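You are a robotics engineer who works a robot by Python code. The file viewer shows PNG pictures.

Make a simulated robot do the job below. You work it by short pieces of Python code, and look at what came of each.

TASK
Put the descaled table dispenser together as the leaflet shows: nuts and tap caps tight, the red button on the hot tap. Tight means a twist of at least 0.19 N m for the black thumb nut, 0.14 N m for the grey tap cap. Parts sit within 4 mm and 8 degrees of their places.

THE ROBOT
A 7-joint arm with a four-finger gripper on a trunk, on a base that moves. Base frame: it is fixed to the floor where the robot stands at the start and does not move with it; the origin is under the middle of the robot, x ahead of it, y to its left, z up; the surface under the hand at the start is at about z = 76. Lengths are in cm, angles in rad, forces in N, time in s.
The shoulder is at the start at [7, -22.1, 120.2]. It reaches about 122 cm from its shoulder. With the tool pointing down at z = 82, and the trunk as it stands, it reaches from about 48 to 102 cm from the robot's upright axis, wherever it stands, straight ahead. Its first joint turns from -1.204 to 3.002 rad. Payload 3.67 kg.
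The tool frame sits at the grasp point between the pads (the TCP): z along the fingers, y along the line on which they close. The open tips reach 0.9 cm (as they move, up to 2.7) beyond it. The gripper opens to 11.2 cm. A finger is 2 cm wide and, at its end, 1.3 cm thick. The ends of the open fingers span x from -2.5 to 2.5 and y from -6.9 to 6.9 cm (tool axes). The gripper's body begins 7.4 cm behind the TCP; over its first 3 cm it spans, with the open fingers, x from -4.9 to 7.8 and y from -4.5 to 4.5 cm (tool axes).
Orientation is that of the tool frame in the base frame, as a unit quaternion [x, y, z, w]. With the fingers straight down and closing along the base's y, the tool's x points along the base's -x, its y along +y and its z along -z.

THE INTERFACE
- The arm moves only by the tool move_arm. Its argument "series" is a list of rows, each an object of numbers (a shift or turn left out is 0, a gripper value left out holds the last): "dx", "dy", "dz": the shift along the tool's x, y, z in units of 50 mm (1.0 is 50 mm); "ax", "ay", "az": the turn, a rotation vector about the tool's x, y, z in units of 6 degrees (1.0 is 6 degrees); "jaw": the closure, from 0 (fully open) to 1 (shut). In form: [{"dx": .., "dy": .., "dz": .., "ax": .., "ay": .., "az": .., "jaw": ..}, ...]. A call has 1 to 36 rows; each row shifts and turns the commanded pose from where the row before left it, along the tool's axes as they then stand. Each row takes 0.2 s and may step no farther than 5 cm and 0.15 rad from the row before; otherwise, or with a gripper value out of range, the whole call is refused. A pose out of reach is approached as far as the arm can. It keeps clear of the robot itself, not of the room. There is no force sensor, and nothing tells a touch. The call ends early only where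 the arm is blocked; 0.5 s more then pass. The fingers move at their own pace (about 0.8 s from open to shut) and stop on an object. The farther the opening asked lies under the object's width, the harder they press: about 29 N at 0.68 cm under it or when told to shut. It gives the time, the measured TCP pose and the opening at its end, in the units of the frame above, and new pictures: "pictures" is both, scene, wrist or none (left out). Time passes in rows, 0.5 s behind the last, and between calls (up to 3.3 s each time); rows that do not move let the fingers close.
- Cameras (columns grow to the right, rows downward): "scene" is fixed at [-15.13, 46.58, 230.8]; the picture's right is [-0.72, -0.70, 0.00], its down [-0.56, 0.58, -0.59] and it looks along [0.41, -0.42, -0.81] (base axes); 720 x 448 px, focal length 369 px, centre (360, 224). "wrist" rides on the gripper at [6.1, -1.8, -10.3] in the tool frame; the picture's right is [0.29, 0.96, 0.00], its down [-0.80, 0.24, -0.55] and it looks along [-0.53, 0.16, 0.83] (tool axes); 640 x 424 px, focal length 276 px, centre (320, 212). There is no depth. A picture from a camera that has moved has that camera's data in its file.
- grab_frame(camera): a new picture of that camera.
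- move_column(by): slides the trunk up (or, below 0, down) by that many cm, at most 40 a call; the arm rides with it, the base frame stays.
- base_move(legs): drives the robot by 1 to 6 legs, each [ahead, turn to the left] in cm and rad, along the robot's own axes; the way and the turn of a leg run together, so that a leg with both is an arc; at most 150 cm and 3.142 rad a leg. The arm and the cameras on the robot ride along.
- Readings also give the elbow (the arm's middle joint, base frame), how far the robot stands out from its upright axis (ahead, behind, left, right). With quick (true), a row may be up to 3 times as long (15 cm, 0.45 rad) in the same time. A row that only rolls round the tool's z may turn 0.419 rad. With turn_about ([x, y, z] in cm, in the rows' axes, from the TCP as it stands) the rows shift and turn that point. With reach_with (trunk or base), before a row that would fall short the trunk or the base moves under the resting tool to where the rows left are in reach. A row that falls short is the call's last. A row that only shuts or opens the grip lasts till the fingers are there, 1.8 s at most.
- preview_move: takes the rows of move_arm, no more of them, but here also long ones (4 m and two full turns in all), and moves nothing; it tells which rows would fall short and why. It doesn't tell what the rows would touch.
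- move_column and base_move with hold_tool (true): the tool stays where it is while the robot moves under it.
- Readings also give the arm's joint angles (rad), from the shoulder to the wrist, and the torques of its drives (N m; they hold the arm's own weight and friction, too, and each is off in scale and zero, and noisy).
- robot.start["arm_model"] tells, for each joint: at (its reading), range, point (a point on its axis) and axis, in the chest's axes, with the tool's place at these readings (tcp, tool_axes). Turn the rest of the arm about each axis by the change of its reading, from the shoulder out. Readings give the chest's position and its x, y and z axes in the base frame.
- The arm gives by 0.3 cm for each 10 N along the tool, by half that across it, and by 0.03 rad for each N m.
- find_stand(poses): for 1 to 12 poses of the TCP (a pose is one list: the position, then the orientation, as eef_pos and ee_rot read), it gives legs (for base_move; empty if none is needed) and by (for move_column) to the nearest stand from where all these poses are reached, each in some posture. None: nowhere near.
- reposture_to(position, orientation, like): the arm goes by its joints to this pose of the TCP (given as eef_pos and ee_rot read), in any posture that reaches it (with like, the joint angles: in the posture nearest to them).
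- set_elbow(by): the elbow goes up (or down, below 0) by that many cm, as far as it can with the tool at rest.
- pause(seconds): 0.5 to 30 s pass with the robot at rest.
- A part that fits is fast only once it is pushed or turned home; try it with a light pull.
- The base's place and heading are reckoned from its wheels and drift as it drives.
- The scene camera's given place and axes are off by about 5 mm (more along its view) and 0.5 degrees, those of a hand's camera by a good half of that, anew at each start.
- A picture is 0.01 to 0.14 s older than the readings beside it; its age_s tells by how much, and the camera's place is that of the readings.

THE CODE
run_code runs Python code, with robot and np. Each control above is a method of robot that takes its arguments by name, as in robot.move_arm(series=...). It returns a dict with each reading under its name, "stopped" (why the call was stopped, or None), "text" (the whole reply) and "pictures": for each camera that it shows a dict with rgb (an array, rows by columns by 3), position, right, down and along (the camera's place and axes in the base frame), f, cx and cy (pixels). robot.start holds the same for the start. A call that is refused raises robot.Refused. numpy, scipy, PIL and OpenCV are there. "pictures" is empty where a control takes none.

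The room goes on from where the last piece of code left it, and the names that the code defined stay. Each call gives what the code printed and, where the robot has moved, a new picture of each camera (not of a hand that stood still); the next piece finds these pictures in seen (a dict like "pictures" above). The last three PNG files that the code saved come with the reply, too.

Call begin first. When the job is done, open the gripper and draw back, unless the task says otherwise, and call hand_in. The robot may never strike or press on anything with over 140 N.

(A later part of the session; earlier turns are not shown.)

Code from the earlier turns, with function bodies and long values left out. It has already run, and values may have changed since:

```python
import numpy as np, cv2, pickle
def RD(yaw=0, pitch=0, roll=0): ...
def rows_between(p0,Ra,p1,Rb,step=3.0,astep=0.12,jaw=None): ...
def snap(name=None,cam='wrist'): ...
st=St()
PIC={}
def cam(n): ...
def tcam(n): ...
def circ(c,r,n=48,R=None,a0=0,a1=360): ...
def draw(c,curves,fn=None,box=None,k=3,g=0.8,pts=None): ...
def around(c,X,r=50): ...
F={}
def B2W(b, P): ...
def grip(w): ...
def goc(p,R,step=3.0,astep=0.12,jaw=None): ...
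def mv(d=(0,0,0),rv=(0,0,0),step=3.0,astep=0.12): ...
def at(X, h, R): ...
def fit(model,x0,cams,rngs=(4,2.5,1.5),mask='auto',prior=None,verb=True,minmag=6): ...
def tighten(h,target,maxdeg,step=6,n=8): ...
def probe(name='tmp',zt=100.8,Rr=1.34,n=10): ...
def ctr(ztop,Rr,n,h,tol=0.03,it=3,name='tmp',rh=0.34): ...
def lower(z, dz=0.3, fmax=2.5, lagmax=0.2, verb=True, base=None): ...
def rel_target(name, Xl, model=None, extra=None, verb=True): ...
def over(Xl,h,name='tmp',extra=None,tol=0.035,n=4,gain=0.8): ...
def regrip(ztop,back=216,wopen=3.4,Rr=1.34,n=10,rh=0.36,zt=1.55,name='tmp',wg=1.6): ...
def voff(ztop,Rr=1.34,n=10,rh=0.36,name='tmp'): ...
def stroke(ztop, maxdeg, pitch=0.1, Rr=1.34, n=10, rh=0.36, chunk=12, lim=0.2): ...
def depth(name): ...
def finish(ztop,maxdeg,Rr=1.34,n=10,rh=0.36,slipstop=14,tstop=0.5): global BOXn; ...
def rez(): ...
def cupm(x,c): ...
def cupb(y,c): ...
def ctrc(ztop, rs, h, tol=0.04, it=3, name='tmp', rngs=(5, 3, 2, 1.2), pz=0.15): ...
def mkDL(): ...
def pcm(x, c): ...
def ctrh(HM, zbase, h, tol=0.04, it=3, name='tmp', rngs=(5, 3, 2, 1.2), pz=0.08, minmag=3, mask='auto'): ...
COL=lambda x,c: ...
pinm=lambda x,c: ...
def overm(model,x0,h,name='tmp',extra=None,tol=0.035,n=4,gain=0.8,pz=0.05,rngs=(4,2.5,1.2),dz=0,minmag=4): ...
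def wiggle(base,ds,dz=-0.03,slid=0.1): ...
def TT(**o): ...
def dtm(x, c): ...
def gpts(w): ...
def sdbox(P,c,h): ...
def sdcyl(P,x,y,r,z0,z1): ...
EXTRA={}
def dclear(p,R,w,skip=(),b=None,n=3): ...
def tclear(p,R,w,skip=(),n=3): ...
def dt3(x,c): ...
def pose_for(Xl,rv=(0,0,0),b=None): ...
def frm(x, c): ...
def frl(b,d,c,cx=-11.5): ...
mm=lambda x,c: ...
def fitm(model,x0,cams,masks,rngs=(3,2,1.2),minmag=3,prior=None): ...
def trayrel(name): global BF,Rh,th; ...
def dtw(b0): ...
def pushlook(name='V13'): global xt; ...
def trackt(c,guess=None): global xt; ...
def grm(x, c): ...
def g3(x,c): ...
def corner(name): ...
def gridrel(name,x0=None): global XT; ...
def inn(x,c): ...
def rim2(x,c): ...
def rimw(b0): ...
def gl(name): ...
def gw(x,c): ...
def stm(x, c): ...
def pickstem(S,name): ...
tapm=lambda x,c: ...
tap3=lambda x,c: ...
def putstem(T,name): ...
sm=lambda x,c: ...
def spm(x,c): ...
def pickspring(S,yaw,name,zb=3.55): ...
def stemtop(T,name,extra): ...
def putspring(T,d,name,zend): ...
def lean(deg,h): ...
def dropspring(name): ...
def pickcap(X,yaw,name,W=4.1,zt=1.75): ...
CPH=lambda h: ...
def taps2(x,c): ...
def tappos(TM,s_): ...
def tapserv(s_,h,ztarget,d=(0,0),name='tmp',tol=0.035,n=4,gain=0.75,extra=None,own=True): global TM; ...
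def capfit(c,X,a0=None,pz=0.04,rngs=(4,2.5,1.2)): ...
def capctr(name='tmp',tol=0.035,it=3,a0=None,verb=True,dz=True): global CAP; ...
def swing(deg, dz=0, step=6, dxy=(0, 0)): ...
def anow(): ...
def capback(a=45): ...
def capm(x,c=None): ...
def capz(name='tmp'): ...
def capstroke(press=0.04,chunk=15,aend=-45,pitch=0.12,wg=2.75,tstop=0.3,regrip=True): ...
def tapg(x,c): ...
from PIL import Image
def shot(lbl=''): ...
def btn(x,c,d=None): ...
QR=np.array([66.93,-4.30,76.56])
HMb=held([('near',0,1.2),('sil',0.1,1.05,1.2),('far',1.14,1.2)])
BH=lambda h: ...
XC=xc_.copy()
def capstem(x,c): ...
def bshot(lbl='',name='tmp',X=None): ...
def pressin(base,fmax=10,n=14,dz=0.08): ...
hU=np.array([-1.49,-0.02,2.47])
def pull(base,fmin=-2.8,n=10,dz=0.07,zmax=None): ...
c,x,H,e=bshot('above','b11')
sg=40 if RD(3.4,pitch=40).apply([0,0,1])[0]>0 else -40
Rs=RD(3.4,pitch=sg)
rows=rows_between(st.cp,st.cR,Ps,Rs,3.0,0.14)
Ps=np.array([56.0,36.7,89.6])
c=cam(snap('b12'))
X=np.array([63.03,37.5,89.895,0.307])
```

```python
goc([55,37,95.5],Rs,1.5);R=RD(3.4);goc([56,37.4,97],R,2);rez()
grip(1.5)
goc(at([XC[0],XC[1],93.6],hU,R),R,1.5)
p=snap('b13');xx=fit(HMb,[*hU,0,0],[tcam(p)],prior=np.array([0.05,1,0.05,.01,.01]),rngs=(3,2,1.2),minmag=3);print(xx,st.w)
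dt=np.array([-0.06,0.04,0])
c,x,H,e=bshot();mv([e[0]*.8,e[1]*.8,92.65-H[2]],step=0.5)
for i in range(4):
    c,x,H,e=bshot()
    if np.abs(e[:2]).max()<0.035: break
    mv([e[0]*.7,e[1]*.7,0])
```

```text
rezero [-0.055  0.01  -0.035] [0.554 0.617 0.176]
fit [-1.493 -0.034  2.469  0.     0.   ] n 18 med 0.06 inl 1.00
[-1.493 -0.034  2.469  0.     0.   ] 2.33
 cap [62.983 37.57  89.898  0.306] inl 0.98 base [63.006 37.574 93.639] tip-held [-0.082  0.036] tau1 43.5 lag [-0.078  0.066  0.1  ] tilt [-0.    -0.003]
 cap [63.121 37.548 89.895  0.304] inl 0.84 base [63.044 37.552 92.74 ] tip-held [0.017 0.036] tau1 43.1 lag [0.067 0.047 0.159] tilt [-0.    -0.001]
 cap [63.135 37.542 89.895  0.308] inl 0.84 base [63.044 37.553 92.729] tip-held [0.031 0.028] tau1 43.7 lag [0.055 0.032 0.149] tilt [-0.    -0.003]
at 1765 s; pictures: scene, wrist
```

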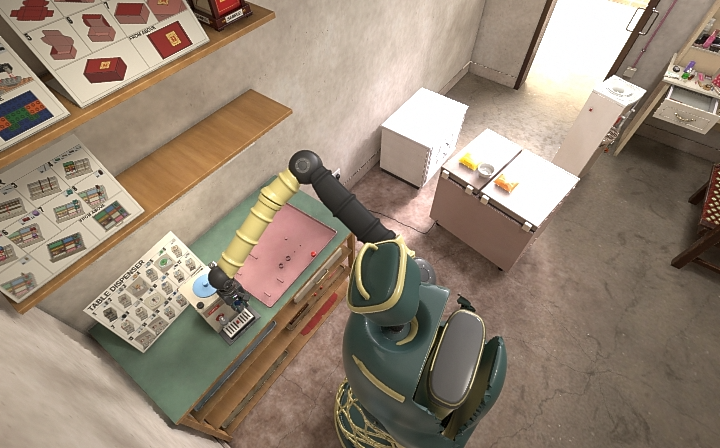

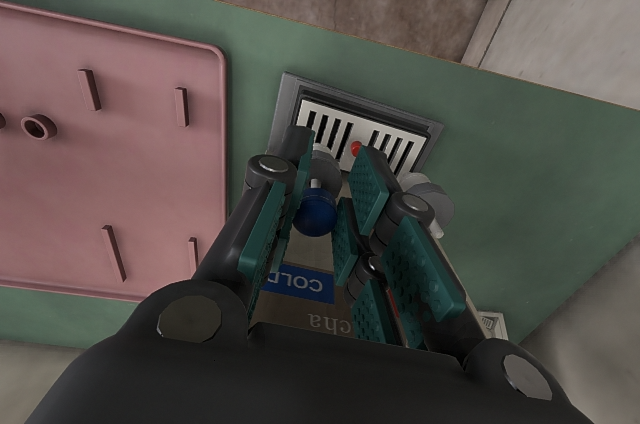

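```python
def fine(base,dz,n,fmax=None,fmin=None,zmin=None,zmax=None):
    L=[]
    for i in range(n):
        mv([0,0,dz]);f=base-st.tau[0]
        c=cam(snap('tmp'));H=c['pt']+c['Rt'].apply(hU);L.append([st.cp[2],st.p[2],H[2],f,*st.tau[1:6]])
        if (fmax is not None and f>fmax) or (fmin is not None and f<fmin) or (zmin and H[2]<zmin) or (zmax and H[2]>zmax): break
    L=np.array(L)
    for l in L: print(' '.join('%6.2f'%v for v in l))
    return L
print(st.q)
L=fine(43.4,-0.1,7,fmax=2.5)
c,x,H,e=bshot()
L2=fine(43.4,-0.06,25,fmax=7)
c,x,H,e=bshot()
```

```text
[ 2.07   0.293  0.906  1.855 -1.182 -0.998  1.552]
 94.98  95.01  92.55   0.27  -0.14  14.20  -6.81  -0.01  -0.01
 94.88  94.78  92.31   0.07  -0.32  14.31  -6.27  -0.07  -0.15
 94.78  94.87  92.41   0.63   0.76  13.94  -6.86  -0.06  -0.02
 94.68  94.62  92.14   0.43  -0.11  14.30  -6.13  -0.04  -0.05
 94.58  94.67  92.18   0.60   0.38  13.91  -7.10  -0.07   0.02
 94.48  94.51  92.07  -0.69  -0.34  14.12  -6.85  -0.01   0.02
 94.38  94.37  91.91   0.31  -0.16  13.79  -6.78   0.02   0.03
 cap [62.951 37.558 89.895  0.308] inl 1.00 base [62.899 37.598 91.912] tip-held [-0.008  0.001] tau1 43.1 lag [-0.045  0.112 -0.011] tilt [-0.    -0.003]
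 94.32  94.42  91.92  -0.33   0.01  13.93  -6.66  -0.06   0.05
 94.26  94.43  91.94   0.27  -0.46  13.90  -6.99  -0.02  -0.11
 94.20  94.19  91.69  -0.80  -0.94  15.12  -6.20   0.08  -0.15
 94.14  94.03  91.58  -0.11  -0.67  13.93  -6.41   0.02  -0.03
 94.08  94.04  91.59   0.50  -0.50  14.09  -6.34  -0.05  -0.06
 94.02  94.05  91.59   0.18  -0.25  13.72  -7.12   0.01  -0.03
 93.96  94.06  91.61   0.31  -0.54  14.13  -6.71  -0.02  -0.04
 93.90  93.95  91.46   0.24  -0.06  13.88  -6.76  -0.05  -0.04
 93.84  93.95  91.46   0.66   1.24  13.88  -6.74  -0.07  -0.03
 93.78  93.92  91.44   0.60   0.55  12.69  -5.95   0.01  -0.33
 93.72  93.96  91.47   2.14  -0.07  12.69  -6.75  -0.10  -0.21
 93.66  93.95  91.46   2.32  -1.27  12.71  -5.55   0.05   0.13
 93.60  93.93  91.46   5.43  -0.60  11.05  -5.92   0.03  -0.01
 93.54  93.94  91.46   4.19  -0.58  12.00  -5.16  -0.06   0.03
 93.48  93.93  91.46   4.68  -1.17  10.74  -4.70   0.25  -0.26
 93.42  93.92  91.45   6.05  -1.31  11.39  -5.15   0.06  -0.06
 93.36  93.92  91.45   7.90  -1.44   9.45  -4.66   0.09   0.11
 cap [63.133 37.458 89.895  0.307] inl 1.00 base [63.09  37.534 91.448] tip-held [-0.017 -0.036] tau1 35.5 lag [ 0.085 -0.048  0.559] tilt [ 0.007 -0.001]
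at 1777 s; pictures: scene, wrist
```

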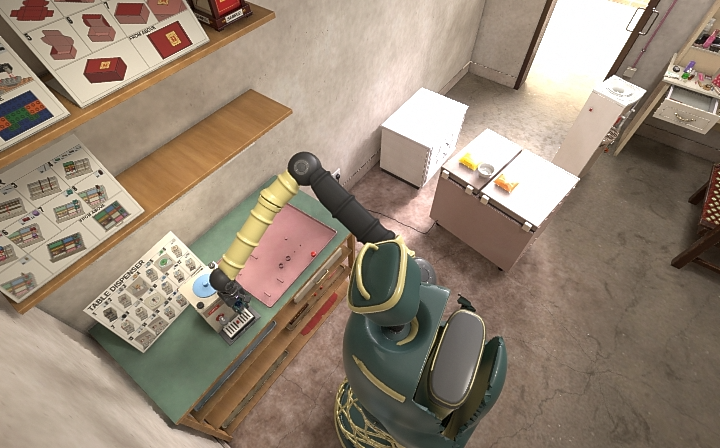

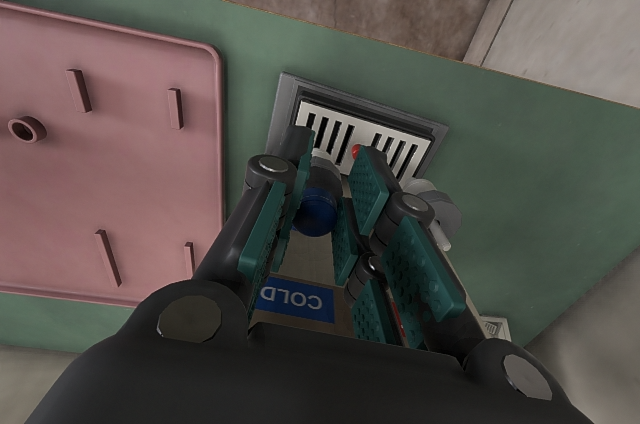

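```python
T0=np.array([43.25,14.05,-6.65]);KF=np.array([-0.65,-0.38,0.17])
def force(n=3):
    v=[st.tau[[0,2,3]].copy()]
    for i in range(n-1):
        mv([0,0,0.0001*(-1)**i]);v.append(st.tau[[0,2,3]].copy())
    F_=(np.array(v)-T0)@KF/(KF@KF);return F_.mean(),F_.std()
for i in range(3):
    mv([0,0,-0.07]);print('%.2f %.2f'%(st.cp[2],st.p[2]),'F %.1f sd %.1f'%force(2))
zc=st.p[2]
mv([0,0,zc-0.2-st.cp[2]])
for i in range(16):
    mv([0,0,0.04]);F_,sd=force(3);print('%.2f %.2f'%(st.cp[2],st.p[2]),'F %.1f sd %.1f'%(F_,sd))
    if F_<-1.6 or st.p[2]>zc+0.3: break
c,x,H,e=bshot()
xx=fit(HMb,[*hU,0,0],[tcam(PIC['tmp'])],prior=np.array([0.02,1,1,.01,.01]),rngs=(3,2,1.2),minmag=3);print(xx,st.w)
```

```text
93.29 93.92 F 10.2 sd 0.2
93.22 93.91 F 12.6 sd 0.2
93.15 93.90 F 15.9 sd 0.6
93.74 93.95 F 2.8 sd 0.3
93.78 93.95 F 3.1 sd 0.2
93.82 93.97 F 1.5 sd 1.0
93.86 93.97 F 1.1 sd 0.1
93.90 93.97 F 1.3 sd 0.2
93.94 93.97 F 1.2 sd 0.0
93.98 93.98 F 0.3 sd 0.4
94.02 93.94 F -1.2 sd 0.4
94.06 93.94 F -0.7 sd 0.3
94.10 93.94 F -1.2 sd 0.7
94.14 93.96 F -4.0 sd 0.8
 cap [63.083 37.522 89.895  0.308] inl 1.00 base [63.078 37.589 91.571] tip-held [-0.055 -0.027] tau1 45.9 lag [ 0.095  0.092 -0.18 ] tilt [-0.004 -0.004]
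fit [-1.491 -0.016  2.471  0.     0.   ] n 18 med 0.11 inl 1.00
[-1.491 -0.016  2.471  0.     0.   ] 2.33
at 1789 s; pictures: scene, wrist
```

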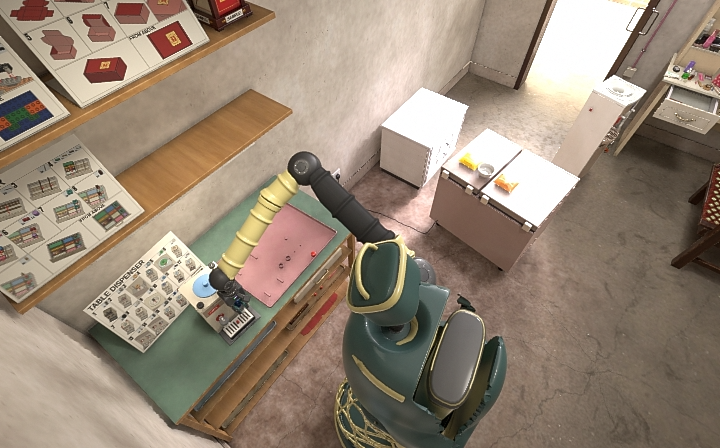

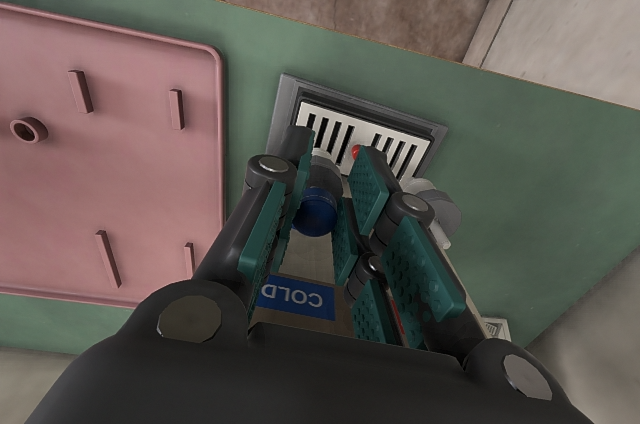

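```python
mv([0,0,-0.3]);print(st.p[2],force(2))
mv([0,0,-0.3]);print(st.p[2],force(2))
mv([0,0,-0.35]);print(st.p[2],force(2))
mv([0,0,0.65]);print(st.cp[2],st.p[2],force(2))
grip(3.3);print(st.p[2],force(2))
mv([0,0,1.5],step=0.7);mv([-1,0,1.5],step=1)
c=cam(snap('b14'))
x=fit(capm,XC,[c],rngs=(3,2,1.2),prior=np.array([1,1,.03,.02]),minmag=3)
q=np.array([x[0],x[1],91.41])
draw(c,[capm(x),btn(q,c)],box=around(c,x[:3]+[0,0,1.5],45),k=10,g=0.8).save('z.png')
```

```text
93.98 (np.float64(0.6794226250419604), np.float64(0.09466263846928519))
93.95 (np.float64(6.0793051359516594), np.float64(0.08585095669687792))
93.93 (np.float64(12.672373279624031), np.float64(0.5676401477005708))
93.8403000000001 93.91 (np.float64(2.3199899295065465), np.float64(0.0046156428331634025))
93.96 (np.float64(0.17514266532393538), np.float64(0.442346424974824))
fit [63.017 37.473 89.895  0.308] n 57 med 0.17 inl 0.88
at 1795 s; pictures: scene, wrist, z.png
```

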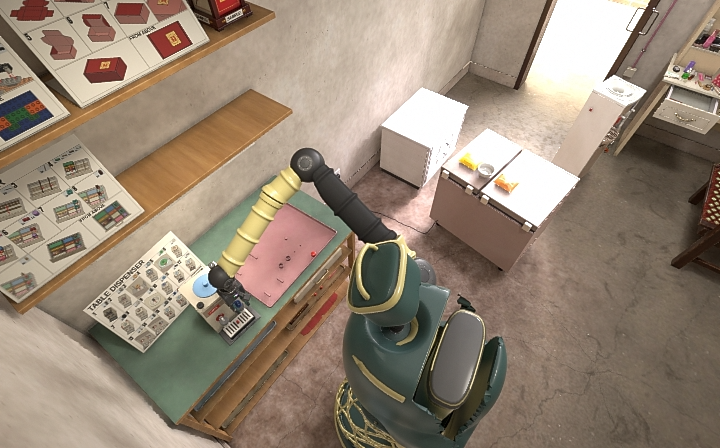

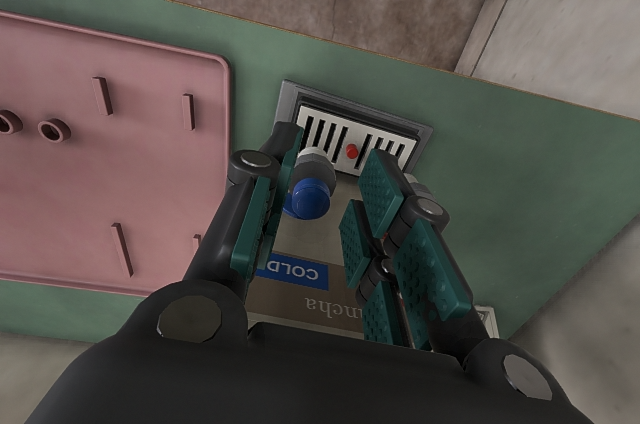

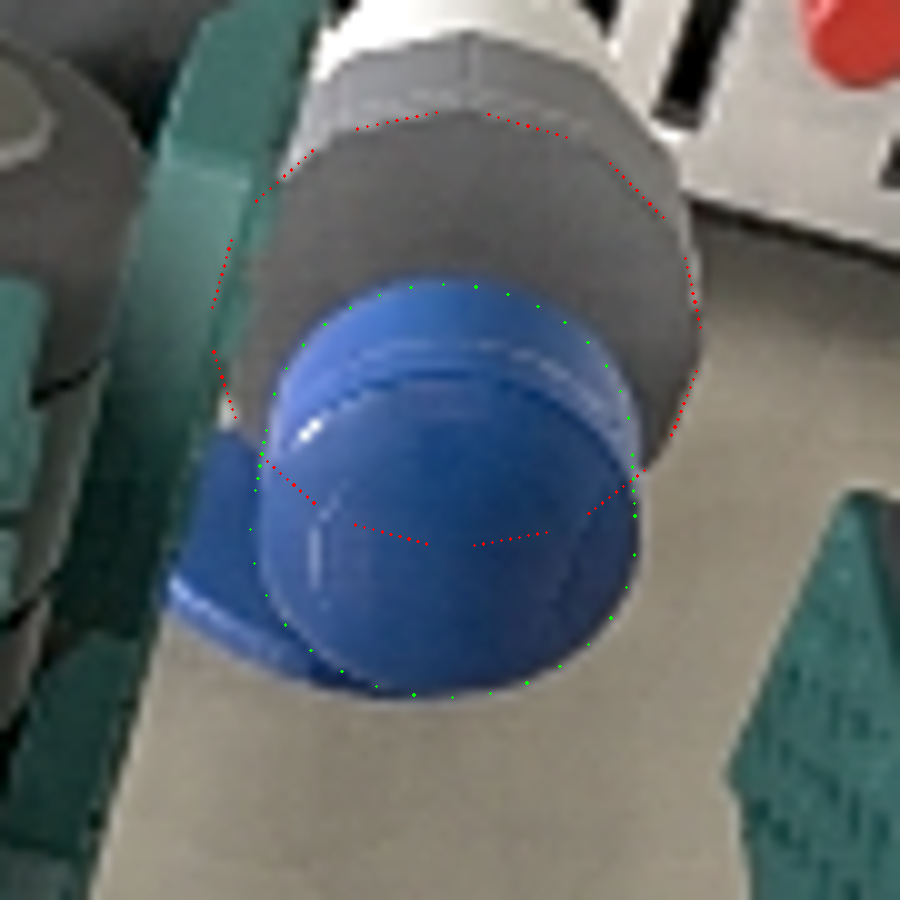

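```python
EXTRA['btnC']=(-11.45,-4,1.25,91.3,92.8)
goc([59,36,98],RD(3.4),2);goc([60,28,98],RD(3.4),3);goc([66,5,94],RD(3.4),3);goc([69,-3,88],RD(3.4),3);goc([69,-3,88],RD(95),3)
R=RD(189.6);hr=np.array([-1.75,-0.02,2.72]);goc(at(QR+[0,0,4],hr,R),R,2);rez();print(st.q)
p,x=ctrh(HMb,76.56,hr,name='r0');c=cam(p);Q=c['pt']+c['Rt'].apply(x[:3]);print(Q)
tr=F['tray'];ed=lambda u,z:(B2W(tr[:3],[[u,v,z] for v in np.linspace(-12,-3,19)]),np.zeros((19,3)))
draw(c,[btn(Q,c),ed(-17.4,76.56),ed(-17.85,77.9)],box=around(c,Q,60),k=8,g=0.8).save('z.png')
```

```text
rezero [-0.059 -0.027  0.1  ] [-2.308  1.594  0.725]
[ 2.126  1.038  0.552  2.063 -1.567 -0.99  -2.098]
  in tool [-1.671 -0.082  6.743  0.007  0.002] zt 6.77 inl 0.94
  in tool [-1.764 -0.077  6.852  0.004  0.   ] zt 6.88 inl 0.89
  in tool [-1.724 -0.059  6.767  0.005  0.   ] zt 6.78 inl 0.96
  in tool [-1.79   0.041  6.754  0.005  0.001] zt 6.78 inl 0.94
[66.935 -4.31  76.588]
at 1812 s; pictures: scene, wrist, z.png
```

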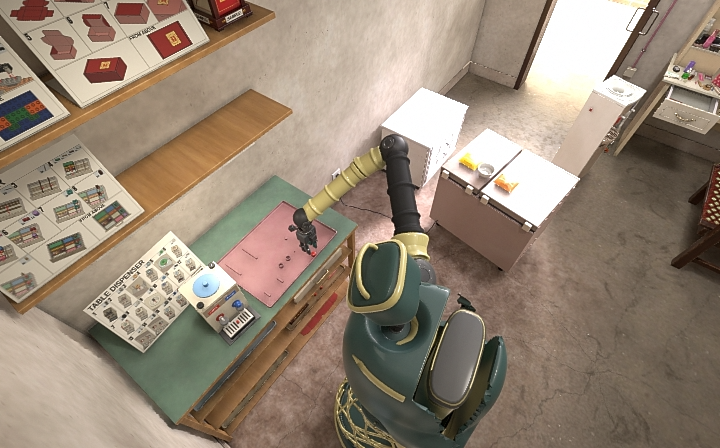

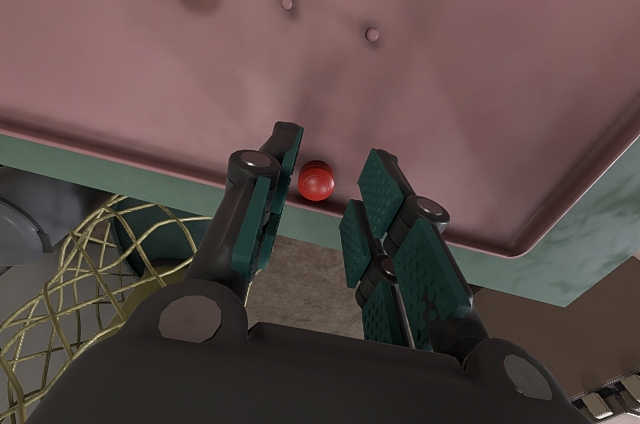

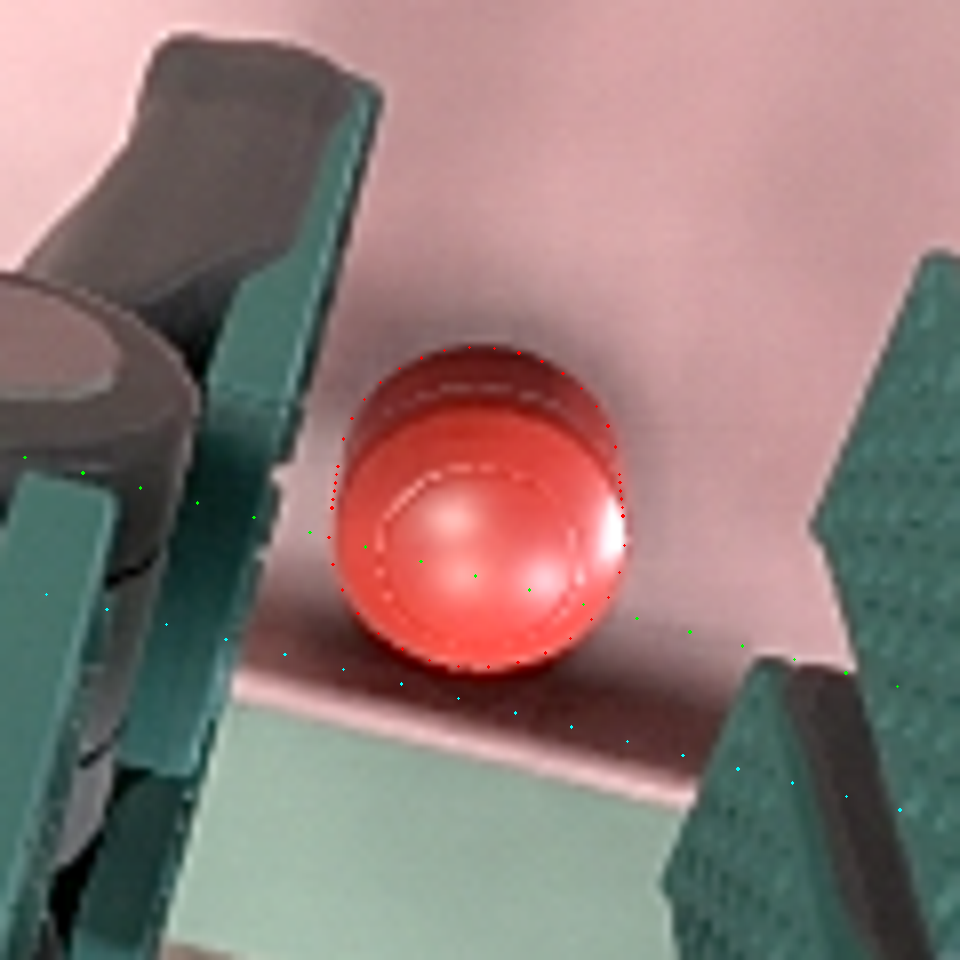

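```python
hr=np.array([-1.6,-0.02,2.72])
grip(3.1)
mv([0,0,-2.3],step=1);p,x=ctrh(HMb,76.56,hr,name='r1',tol=0.06)
r=lower(st.cp[2]-(x[2]-2.76),dz=0.4)
p,x=ctrh(HMb,76.56,hr,name='r2',it=1,tol=0.08)
grip(2.7);grip(1.5);print('w',st.w)
mv([0,0,3],step=1);print('w',st.w)
p=snap('r3');tc_=tcam(p);x=fit(HMb,x,[tc_],prior=np.array([1,1,.05,.02,.02]),rngs=(3,2,1.2),minmag=3);print(x)
draw(tc_,[HMb(x,tc_)],box=around(tc_,x[:3]-[0,0,0.5],50),k=8,g=0.8).save('z.png')
```

```text
in tool [-1.76   0.033  4.446  0.004  0.003] zt 4.47 inl 0.91
  in tool [-1.658 -0.011  4.408  0.004  0.003] zt 4.45 inl 0.86
free 80.63/-0.05/0.0 80.17/-0.11/0.1 79.90/0.02/0.5 79.57/0.09/-0.3 79.52/0.09/0.6 lag [-0.011 -0.069  0.088]
  in tool [-1.563 -0.019  2.855  0.004  0.001] zt 2.91 inl 0.88
w 2.41
w 2.37
fit [-1.618 -0.023  2.852  0.005  0.   ] n 20 med 0.09 inl 1.00
[-1.618 -0.023  2.852  0.005  0.   ]
at 1819 s; pictures: scene, wrist, z.png
```

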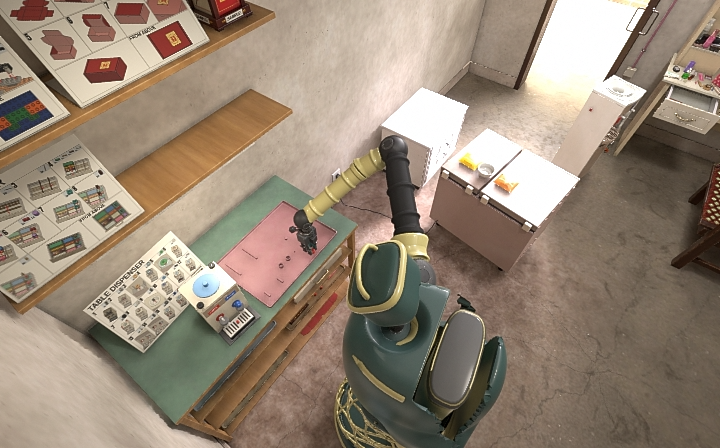

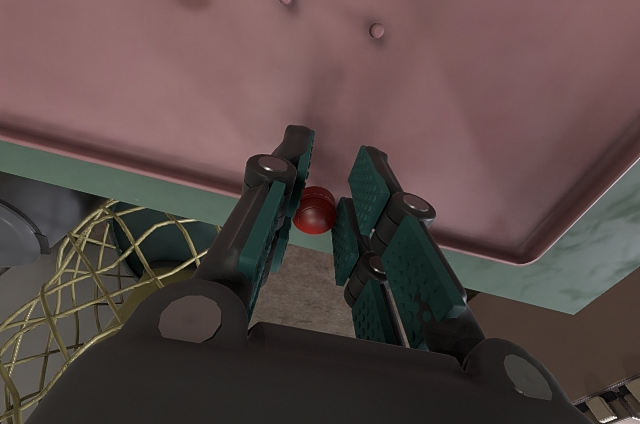

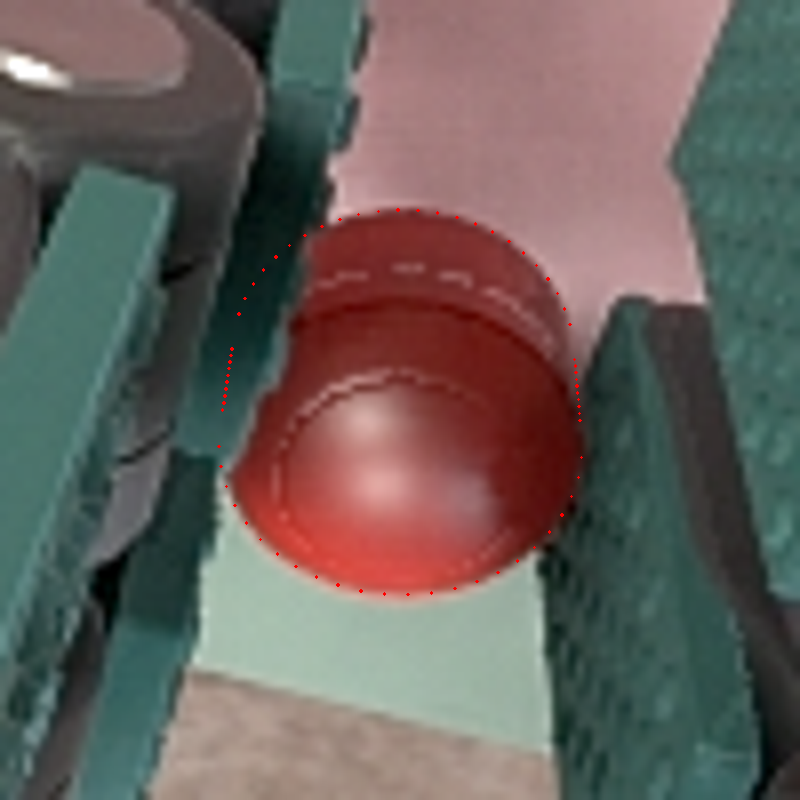

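```python
hU=np.array([-1.625,-0.023,2.87])
goc([69,-2,90],RD(189.6),2.5);goc([69,-2,90],RD(95),3);goc([66,5,94],RD(3.4),3);goc([59,28,98.5],RD(3.4),3)
R=RD(3.4);XH=np.array([62.53,45.5,89.895])
goc([58.5,45.3,98.3],R,2.5);rez()
P=at(XH+[1.1,0,4.0],hU,R);print(P,dclear(P,R,2.4));goc(P+[0,0,0.6],R,1.2);goc(P,R,1)
p=snap('r4');c=cam(p);tc_=tcam(p);x=fit(HMb,[*hU,0,0],[tc_],prior=np.array([1,1,.03,.02,.02]),rngs=(3,2,1.2),minmag=3);print(x,st.w)
xh_,s1=capfit(c,XH);print(xh_,s1)
draw(c,[capm(xh_),circ([xh_[0],xh_[1],92.2],0.18,10),circ(xh_[:3],0.35,12)],box=around(c,xh_[:3]+[0,0,1.5],45),k=10,g=0.8).save('z.png')
```

```text
rezero [0.145 0.055 0.015] [ 1.273 -0.94  -0.302]
[62.006 45.427 96.765] [('body', 1.73), ('stemH', 2.18), ('nut', 2.29)]
fit [-1.625 -0.014  2.867  0.    -0.003] n 20 med 0.12 inl 1.00
[-1.625 -0.014  2.867  0.    -0.003] 2.37
[62.577 45.456 89.892  0.313] 0.22872985264513954
at 1837 s; pictures: scene, wrist, z.png
```

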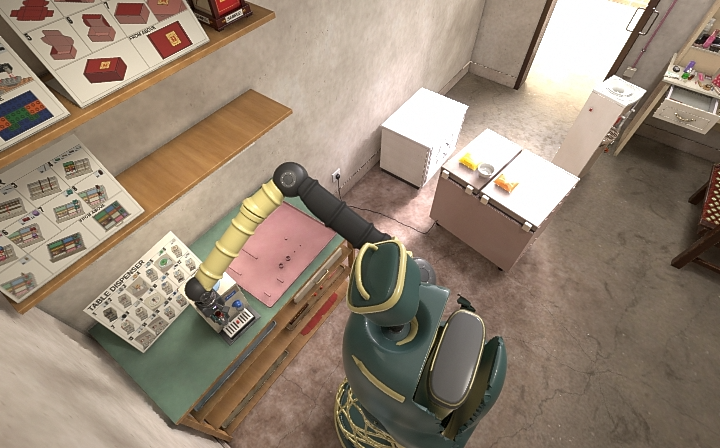

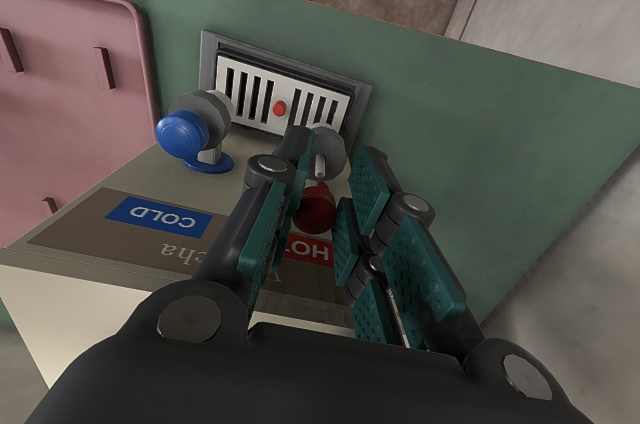

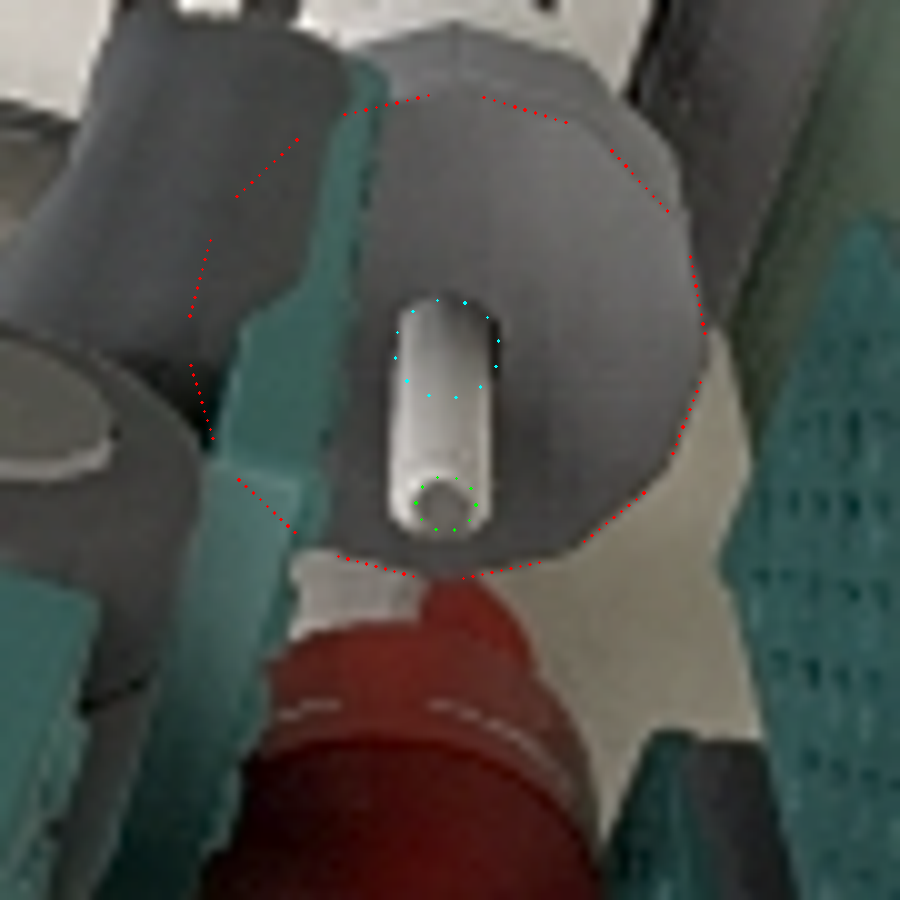

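```python
XCold=XC.copy();XC=xh_.copy();dt=np.array([0.0,-0.035,0])
H=c['pt']+c['Rt'].apply(hU);e=XC[:3]+dt-H
mv([e[0],e[1],0],step=0.6);mv([0,0,92.7-H[2]],step=0.6)
for i in range(5):
    c,x,H,e=bshot()
    if np.abs(e[:2]).max()<0.04: break
    mv([e[0]*.7,e[1]*.7,0])
v=[]
for i in range(5): mv([0,0,-0.01]);v.append(st.tau[[0,2,3]].copy())
T0=np.mean(v,0);print(T0,np.std(v,0),st.q)
L=fine(T0[0],-0.1,7,fmax=2.5)
c,x,H,e=bshot()
draw(c,[capstem(x,c),circ(H,1.2,24)],box=around(c,x[:3]+[0,0,1.5],45),k=10,g=0.8).save('z.png')
```

```text
cap [62.6   45.501 89.891  0.315] inl 0.89 base [62.568 45.447 92.724] tip-held [0.032 0.02 ] tau1 43.9 lag [-0.037  0.062  0.113] tilt [0.003 0.   ]
[43.8   13.374 -7.924] [0.384 0.216 0.279] [ 2.065  0.14   0.909  1.717 -1.084 -0.984  1.536]
 95.33  95.34  92.54  -1.06   3.16  12.54  -8.17  -0.09  -0.10
 95.23  95.16  92.32  -0.41   3.19  13.54  -7.85   0.02  -0.06
 95.13  95.14  92.25  -0.73   2.98  13.06  -7.91   0.00  -0.10
 95.03  95.15  92.26  -0.74   3.55  13.75  -7.86  -0.05  -0.16
 94.93  94.90  92.06   0.31   3.49  13.89  -7.48   0.00  -0.12
 94.83  94.90  92.06  -0.45   2.68  13.82  -7.99   0.05  -0.22
 94.73  94.77  91.91  -1.26   2.64  13.49  -7.99  -0.19   0.02
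 cap [62.641 45.536 89.891  0.314] inl 1.00 base [62.631 45.524 91.914] tip-held [ 0.01  -0.023] tau1 45.1 lag [-0.037  0.062  0.043] tilt [0.005 0.002]
at 1843 s; pictures: scene, wrist, z.png
```

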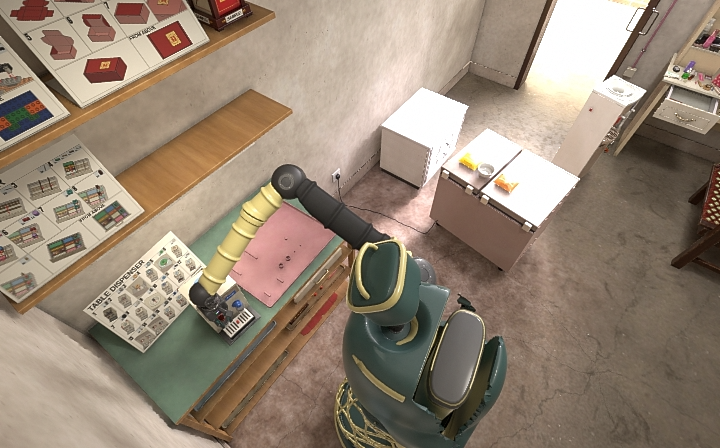

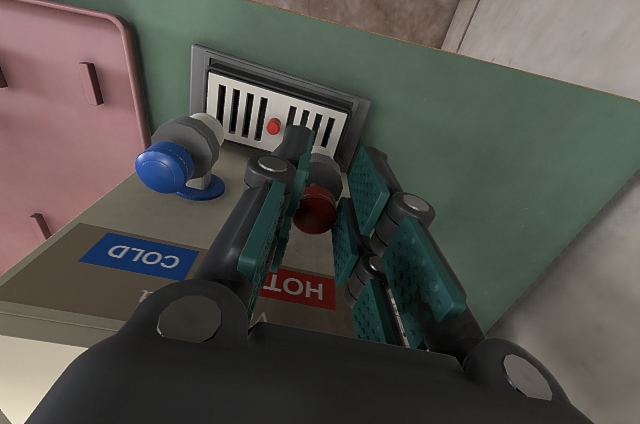

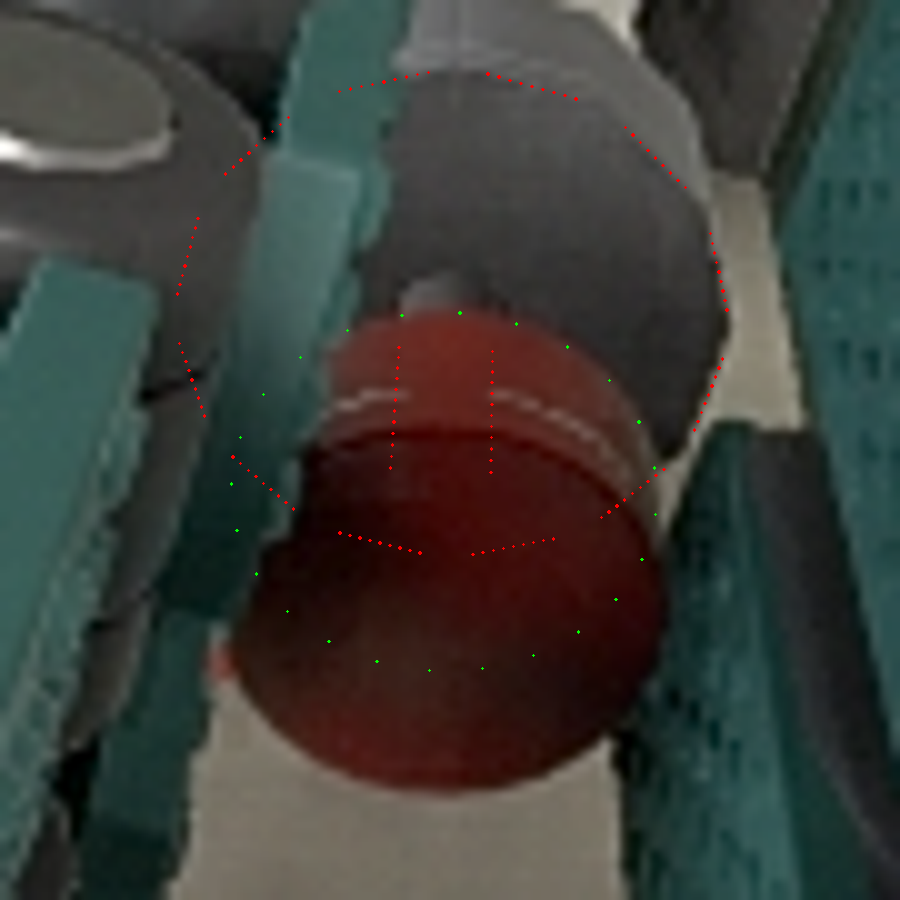

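```python
T0=np.array([44.2,13.45,-7.9])
for i in range(22):
    mv([0,0,-0.08]);F_,sd=force(2);c=cam(snap('tmp'));H=c['pt']+c['Rt'].apply(hU)
    print('%.2f %.2f base %.2f'%(st.cp[2],st.p[2],H[2]),'F %.1f sd %.1f'%(F_,sd))
    if F_>15: break
c,x,H,e=bshot()
xx=fit(HMb,[*hU,0,0],[tcam(PIC['tmp'])],prior=np.array([0.02,1,1,.01,.01]),rngs=(3,2,1.2),minmag=3);print(xx,st.w, (c['pt']+c['Rt'].apply(xx[:3])))
print(dclear(st.p,st.cR,2.4))
```

```text
94.65 94.74 base 91.88 F 0.4 sd 0.7
94.57 94.63 base 91.78 F -0.7 sd 0.2
94.49 94.46 base 91.65 F -0.9 sd 0.4
94.41 94.43 base 91.62 F 0.5 sd 0.2
94.33 94.28 base 91.44 F -0.7 sd 0.1
94.25 94.25 base 91.41 F 0.2 sd 0.8
94.17 94.30 base 91.40 F -0.0 sd 0.1
94.09 94.14 base 91.33 F 3.5 sd 0.2
94.01 94.15 base 91.33 F 3.6 sd 0.2
93.93 94.14 base 91.32 F 4.9 sd 0.5
93.85 94.13 base 91.32 F 6.0 sd 0.2
93.77 94.12 base 91.32 F 8.2 sd 0.7
93.69 94.12 base 91.31 F 7.9 sd 0.4
93.61 94.11 base 91.24 F 10.6 sd 0.0
93.53 94.21 base 91.30 F 12.8 sd 0.5
93.45 94.20 base 91.37 F 12.9 sd 0.3
93.37 94.16 base 91.31 F 13.1 sd 0.0
93.29 94.00 base 91.15 F 12.5 sd 0.5
93.21 93.96 base 91.12 F 14.5 sd 0.1
93.13 93.95 base 91.11 F 14.4 sd 0.1
93.05 93.93 base 91.04 F 15.9 sd 0.6
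 cap [62.636 45.487 89.891  0.313] inl 1.00 base [62.671 45.499 91.044] tip-held [-0.035 -0.046] tau1 34.0 lag [0.063 0.092 0.881] tilt [0.006 0.002]
fit [-1.623  0.007  2.577 -0.    -0.001] n 17 med 0.08 inl 1.00
[-1.623  0.007  2.577 -0.    -0.001] 2.3 [62.666 45.528 91.337]
[('stemH', 0.91), ('nut', 1.26), ('capH', 1.38)]
at 1859 s; pictures: scene, wrist
```

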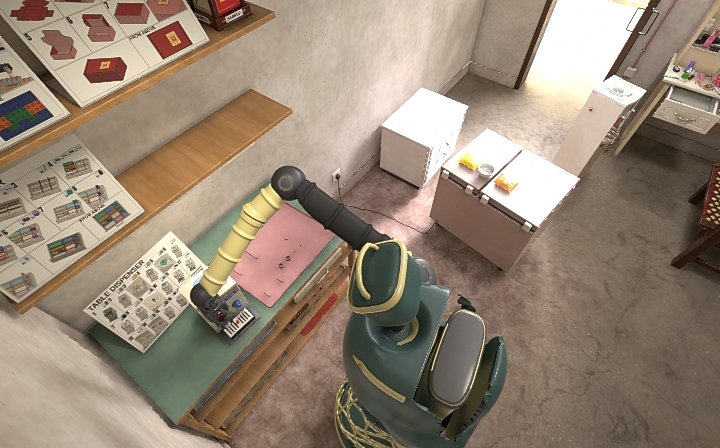

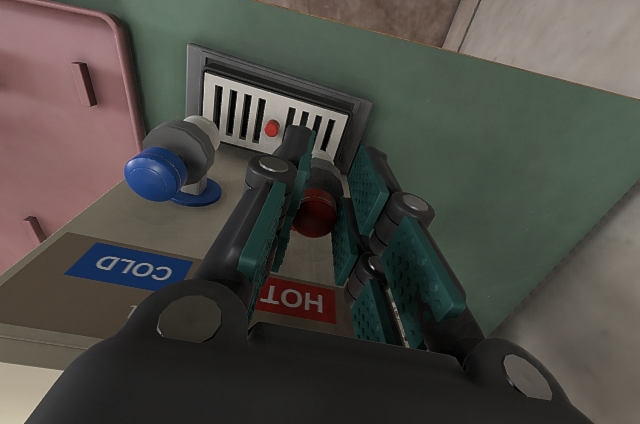

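```python
hU=np.array([-1.623,-0.01,2.58])
zc=st.p[2]
mv([0,0,zc-0.2-st.cp[2]])
for i in range(18):
    mv([0,0,0.035]);F_,sd=force(3);print('%.2f %.2f'%(st.cp[2],st.p[2]),'F %.1f sd %.1f'%(F_,sd))
    if F_<-1.8 or st.p[2]>zc+0.35: break
c,x,H,e=bshot()
```

```text
93.77 93.92 F 2.9 sd 0.2
93.80 93.91 F 3.0 sd 0.1
93.83 93.91 F 3.2 sd 0.2
93.87 93.91 F 3.4 sd 0.4
93.90 93.93 F 1.2 sd 0.7
93.94 93.93 F 1.1 sd 0.2
93.97 93.93 F 1.1 sd 0.3
94.01 94.06 F 0.1 sd 0.3
94.04 94.06 F -0.2 sd 0.4
94.08 94.06 F -0.3 sd 0.3
94.11 94.06 F -0.4 sd 0.4
94.15 94.08 F -1.5 sd 0.2
94.18 94.08 F -2.2 sd 0.1
 cap [62.553 45.493 89.891  0.313] inl 1.00 base [62.538 45.423 91.515] tip-held [0.015 0.035] tau1 45.5 lag [-0.037 -0.058 -0.105] tilt [0.    0.001]
at 1871 s; pictures: scene, wrist
```

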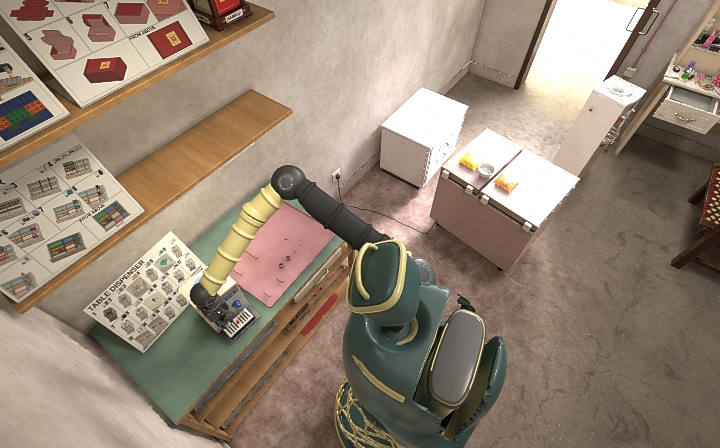

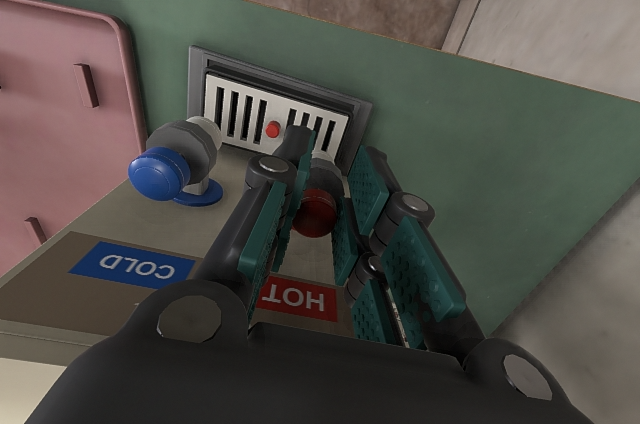

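```python
mv([0,0,0.04]);print(st.cp[2],st.p[2],force(3))
mv([0,0,-0.35]);print(st.cp[2],st.p[2],force(2))
mv([0,0,-0.3]);print(st.cp[2],st.p[2],force(2))
mv([0,0,-0.3]);print(st.cp[2],st.p[2],force(2))
mv([0,0,-0.12]);print(st.cp[2],st.p[2],force(2))
mv([0,0,st.p[2]-0.08-st.cp[2]]);print(st.cp[2],st.p[2],force(2))
grip(3.3);print(st.p[2],force(2))
mv([0,0,1.6],step=0.7);mv([-1,0,1.5],step=1)
c=cam(snap('r5'))
x=fit(capm,XC,[c],rngs=(3,2,1.2),prior=np.array([1,1,.03,.02]),minmag=3)
q=np.array([x[0],x[1],91.38])
draw(c,[capm(x),btn(q,c)],box=around(c,x[:3]+[0,0,1.5],45),k=10,g=0.8).save('z.png')
```

```text
94.22499999999997 94.09 (np.float64(-4.729942933870423), np.float64(0.14394368318130144))
93.87499999999997 93.97 (np.float64(0.9646693521315923), np.float64(0.6209298422289357))
93.57509999999998 93.95 (np.float64(7.221215172876809), np.float64(0.13897280966767234))
93.27519999999998 93.93 (np.float64(12.862873447465596), np.float64(0.5704934541792541))
93.15529999999998 93.92 (np.float64(15.39895938234307), np.float64(0.560758643840213))
93.84 93.96 (np.float64(3.345585767035919), np.float64(0.6973816717019121))
93.95 (np.float64(-0.20703256126216563), np.float64(0.025763679086940536))
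fit [62.575 45.579 89.893  0.314] n 57 med 0.19 inl 0.91
at 1879 s; pictures: scene, wrist, z.png
```

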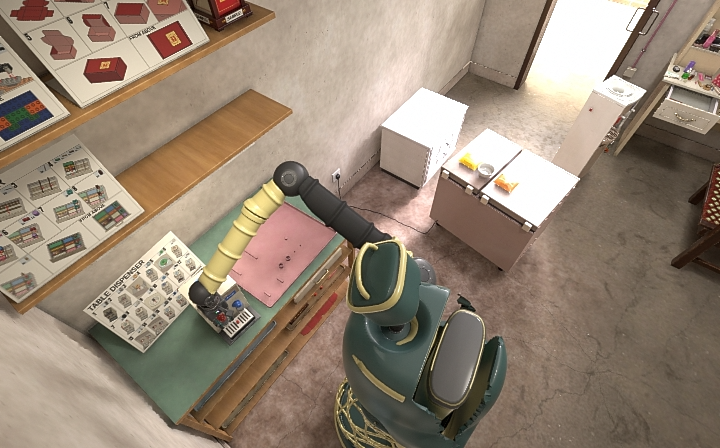

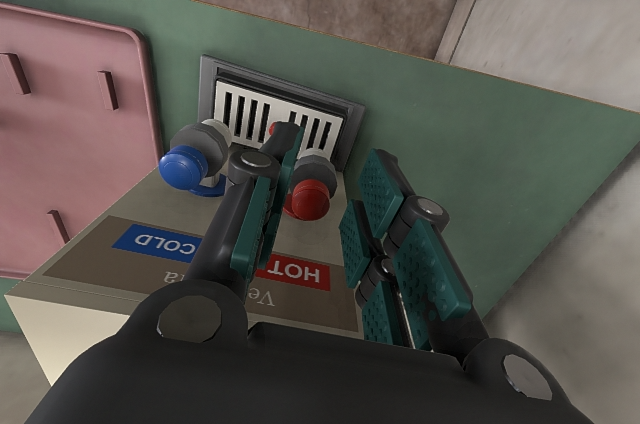

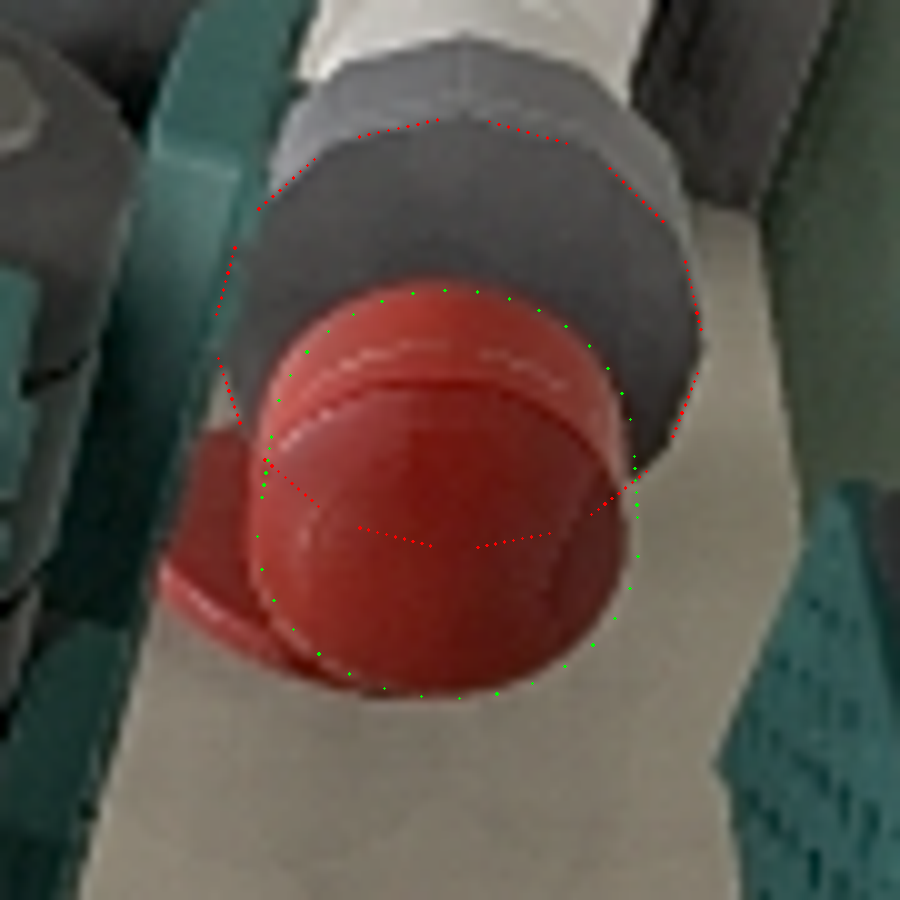

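```python
EXTRA['btnH']=(-11.45,4,1.25,91.3,92.8)
goc([56,44,98],RD(3.4),2);grip(11.2)
Ps=np.array([55.5,40.6,90.0]);print(dclear(Ps,Rs,11.2))
goc([54.5,40.6,95.5],Rs,2);goc(Ps,Rs,1.5)
c=cam(snap('f0'));print(c['position'],st.q)
ims=[]
for X in (XCold,XC):
    x=fit(capm,X,[c],rngs=(3,2,1.2),prior=np.array([.1,1,1,.02]),minmag=3)
    ims.append(draw(c,[capm(x),btn([x[0],x[1],x[2]+1.5],c)],box=around(c,x[:3]+[0,0,0.8],50),k=8,g=0.8).rotate(180))
W=Image.new('RGB',(1600,800));W.paste(ims[1],(0,0));W.paste(ims[0],(800,0));W.save('z.png')
Image.fromarray(c['rgb']).rotate(180).resize((1280,848),Image.LANCZOS).save('w.png')
```

```text
[('capH', 3.44), ('capC', 3.75), ('btnH', 3.81)]
[44.073 37.87  93.609] [ 2.215 -0.155  0.703  2.101 -1.974 -0.995  2.592]
fit [63.059 37.578 89.775  0.308] n 108 med 0.17 inl 0.98
fit [62.566 45.635 89.802  0.313] n 107 med 0.17 inl 0.96
at 1885 s; pictures: scene, wrist, z.png, w.png
```

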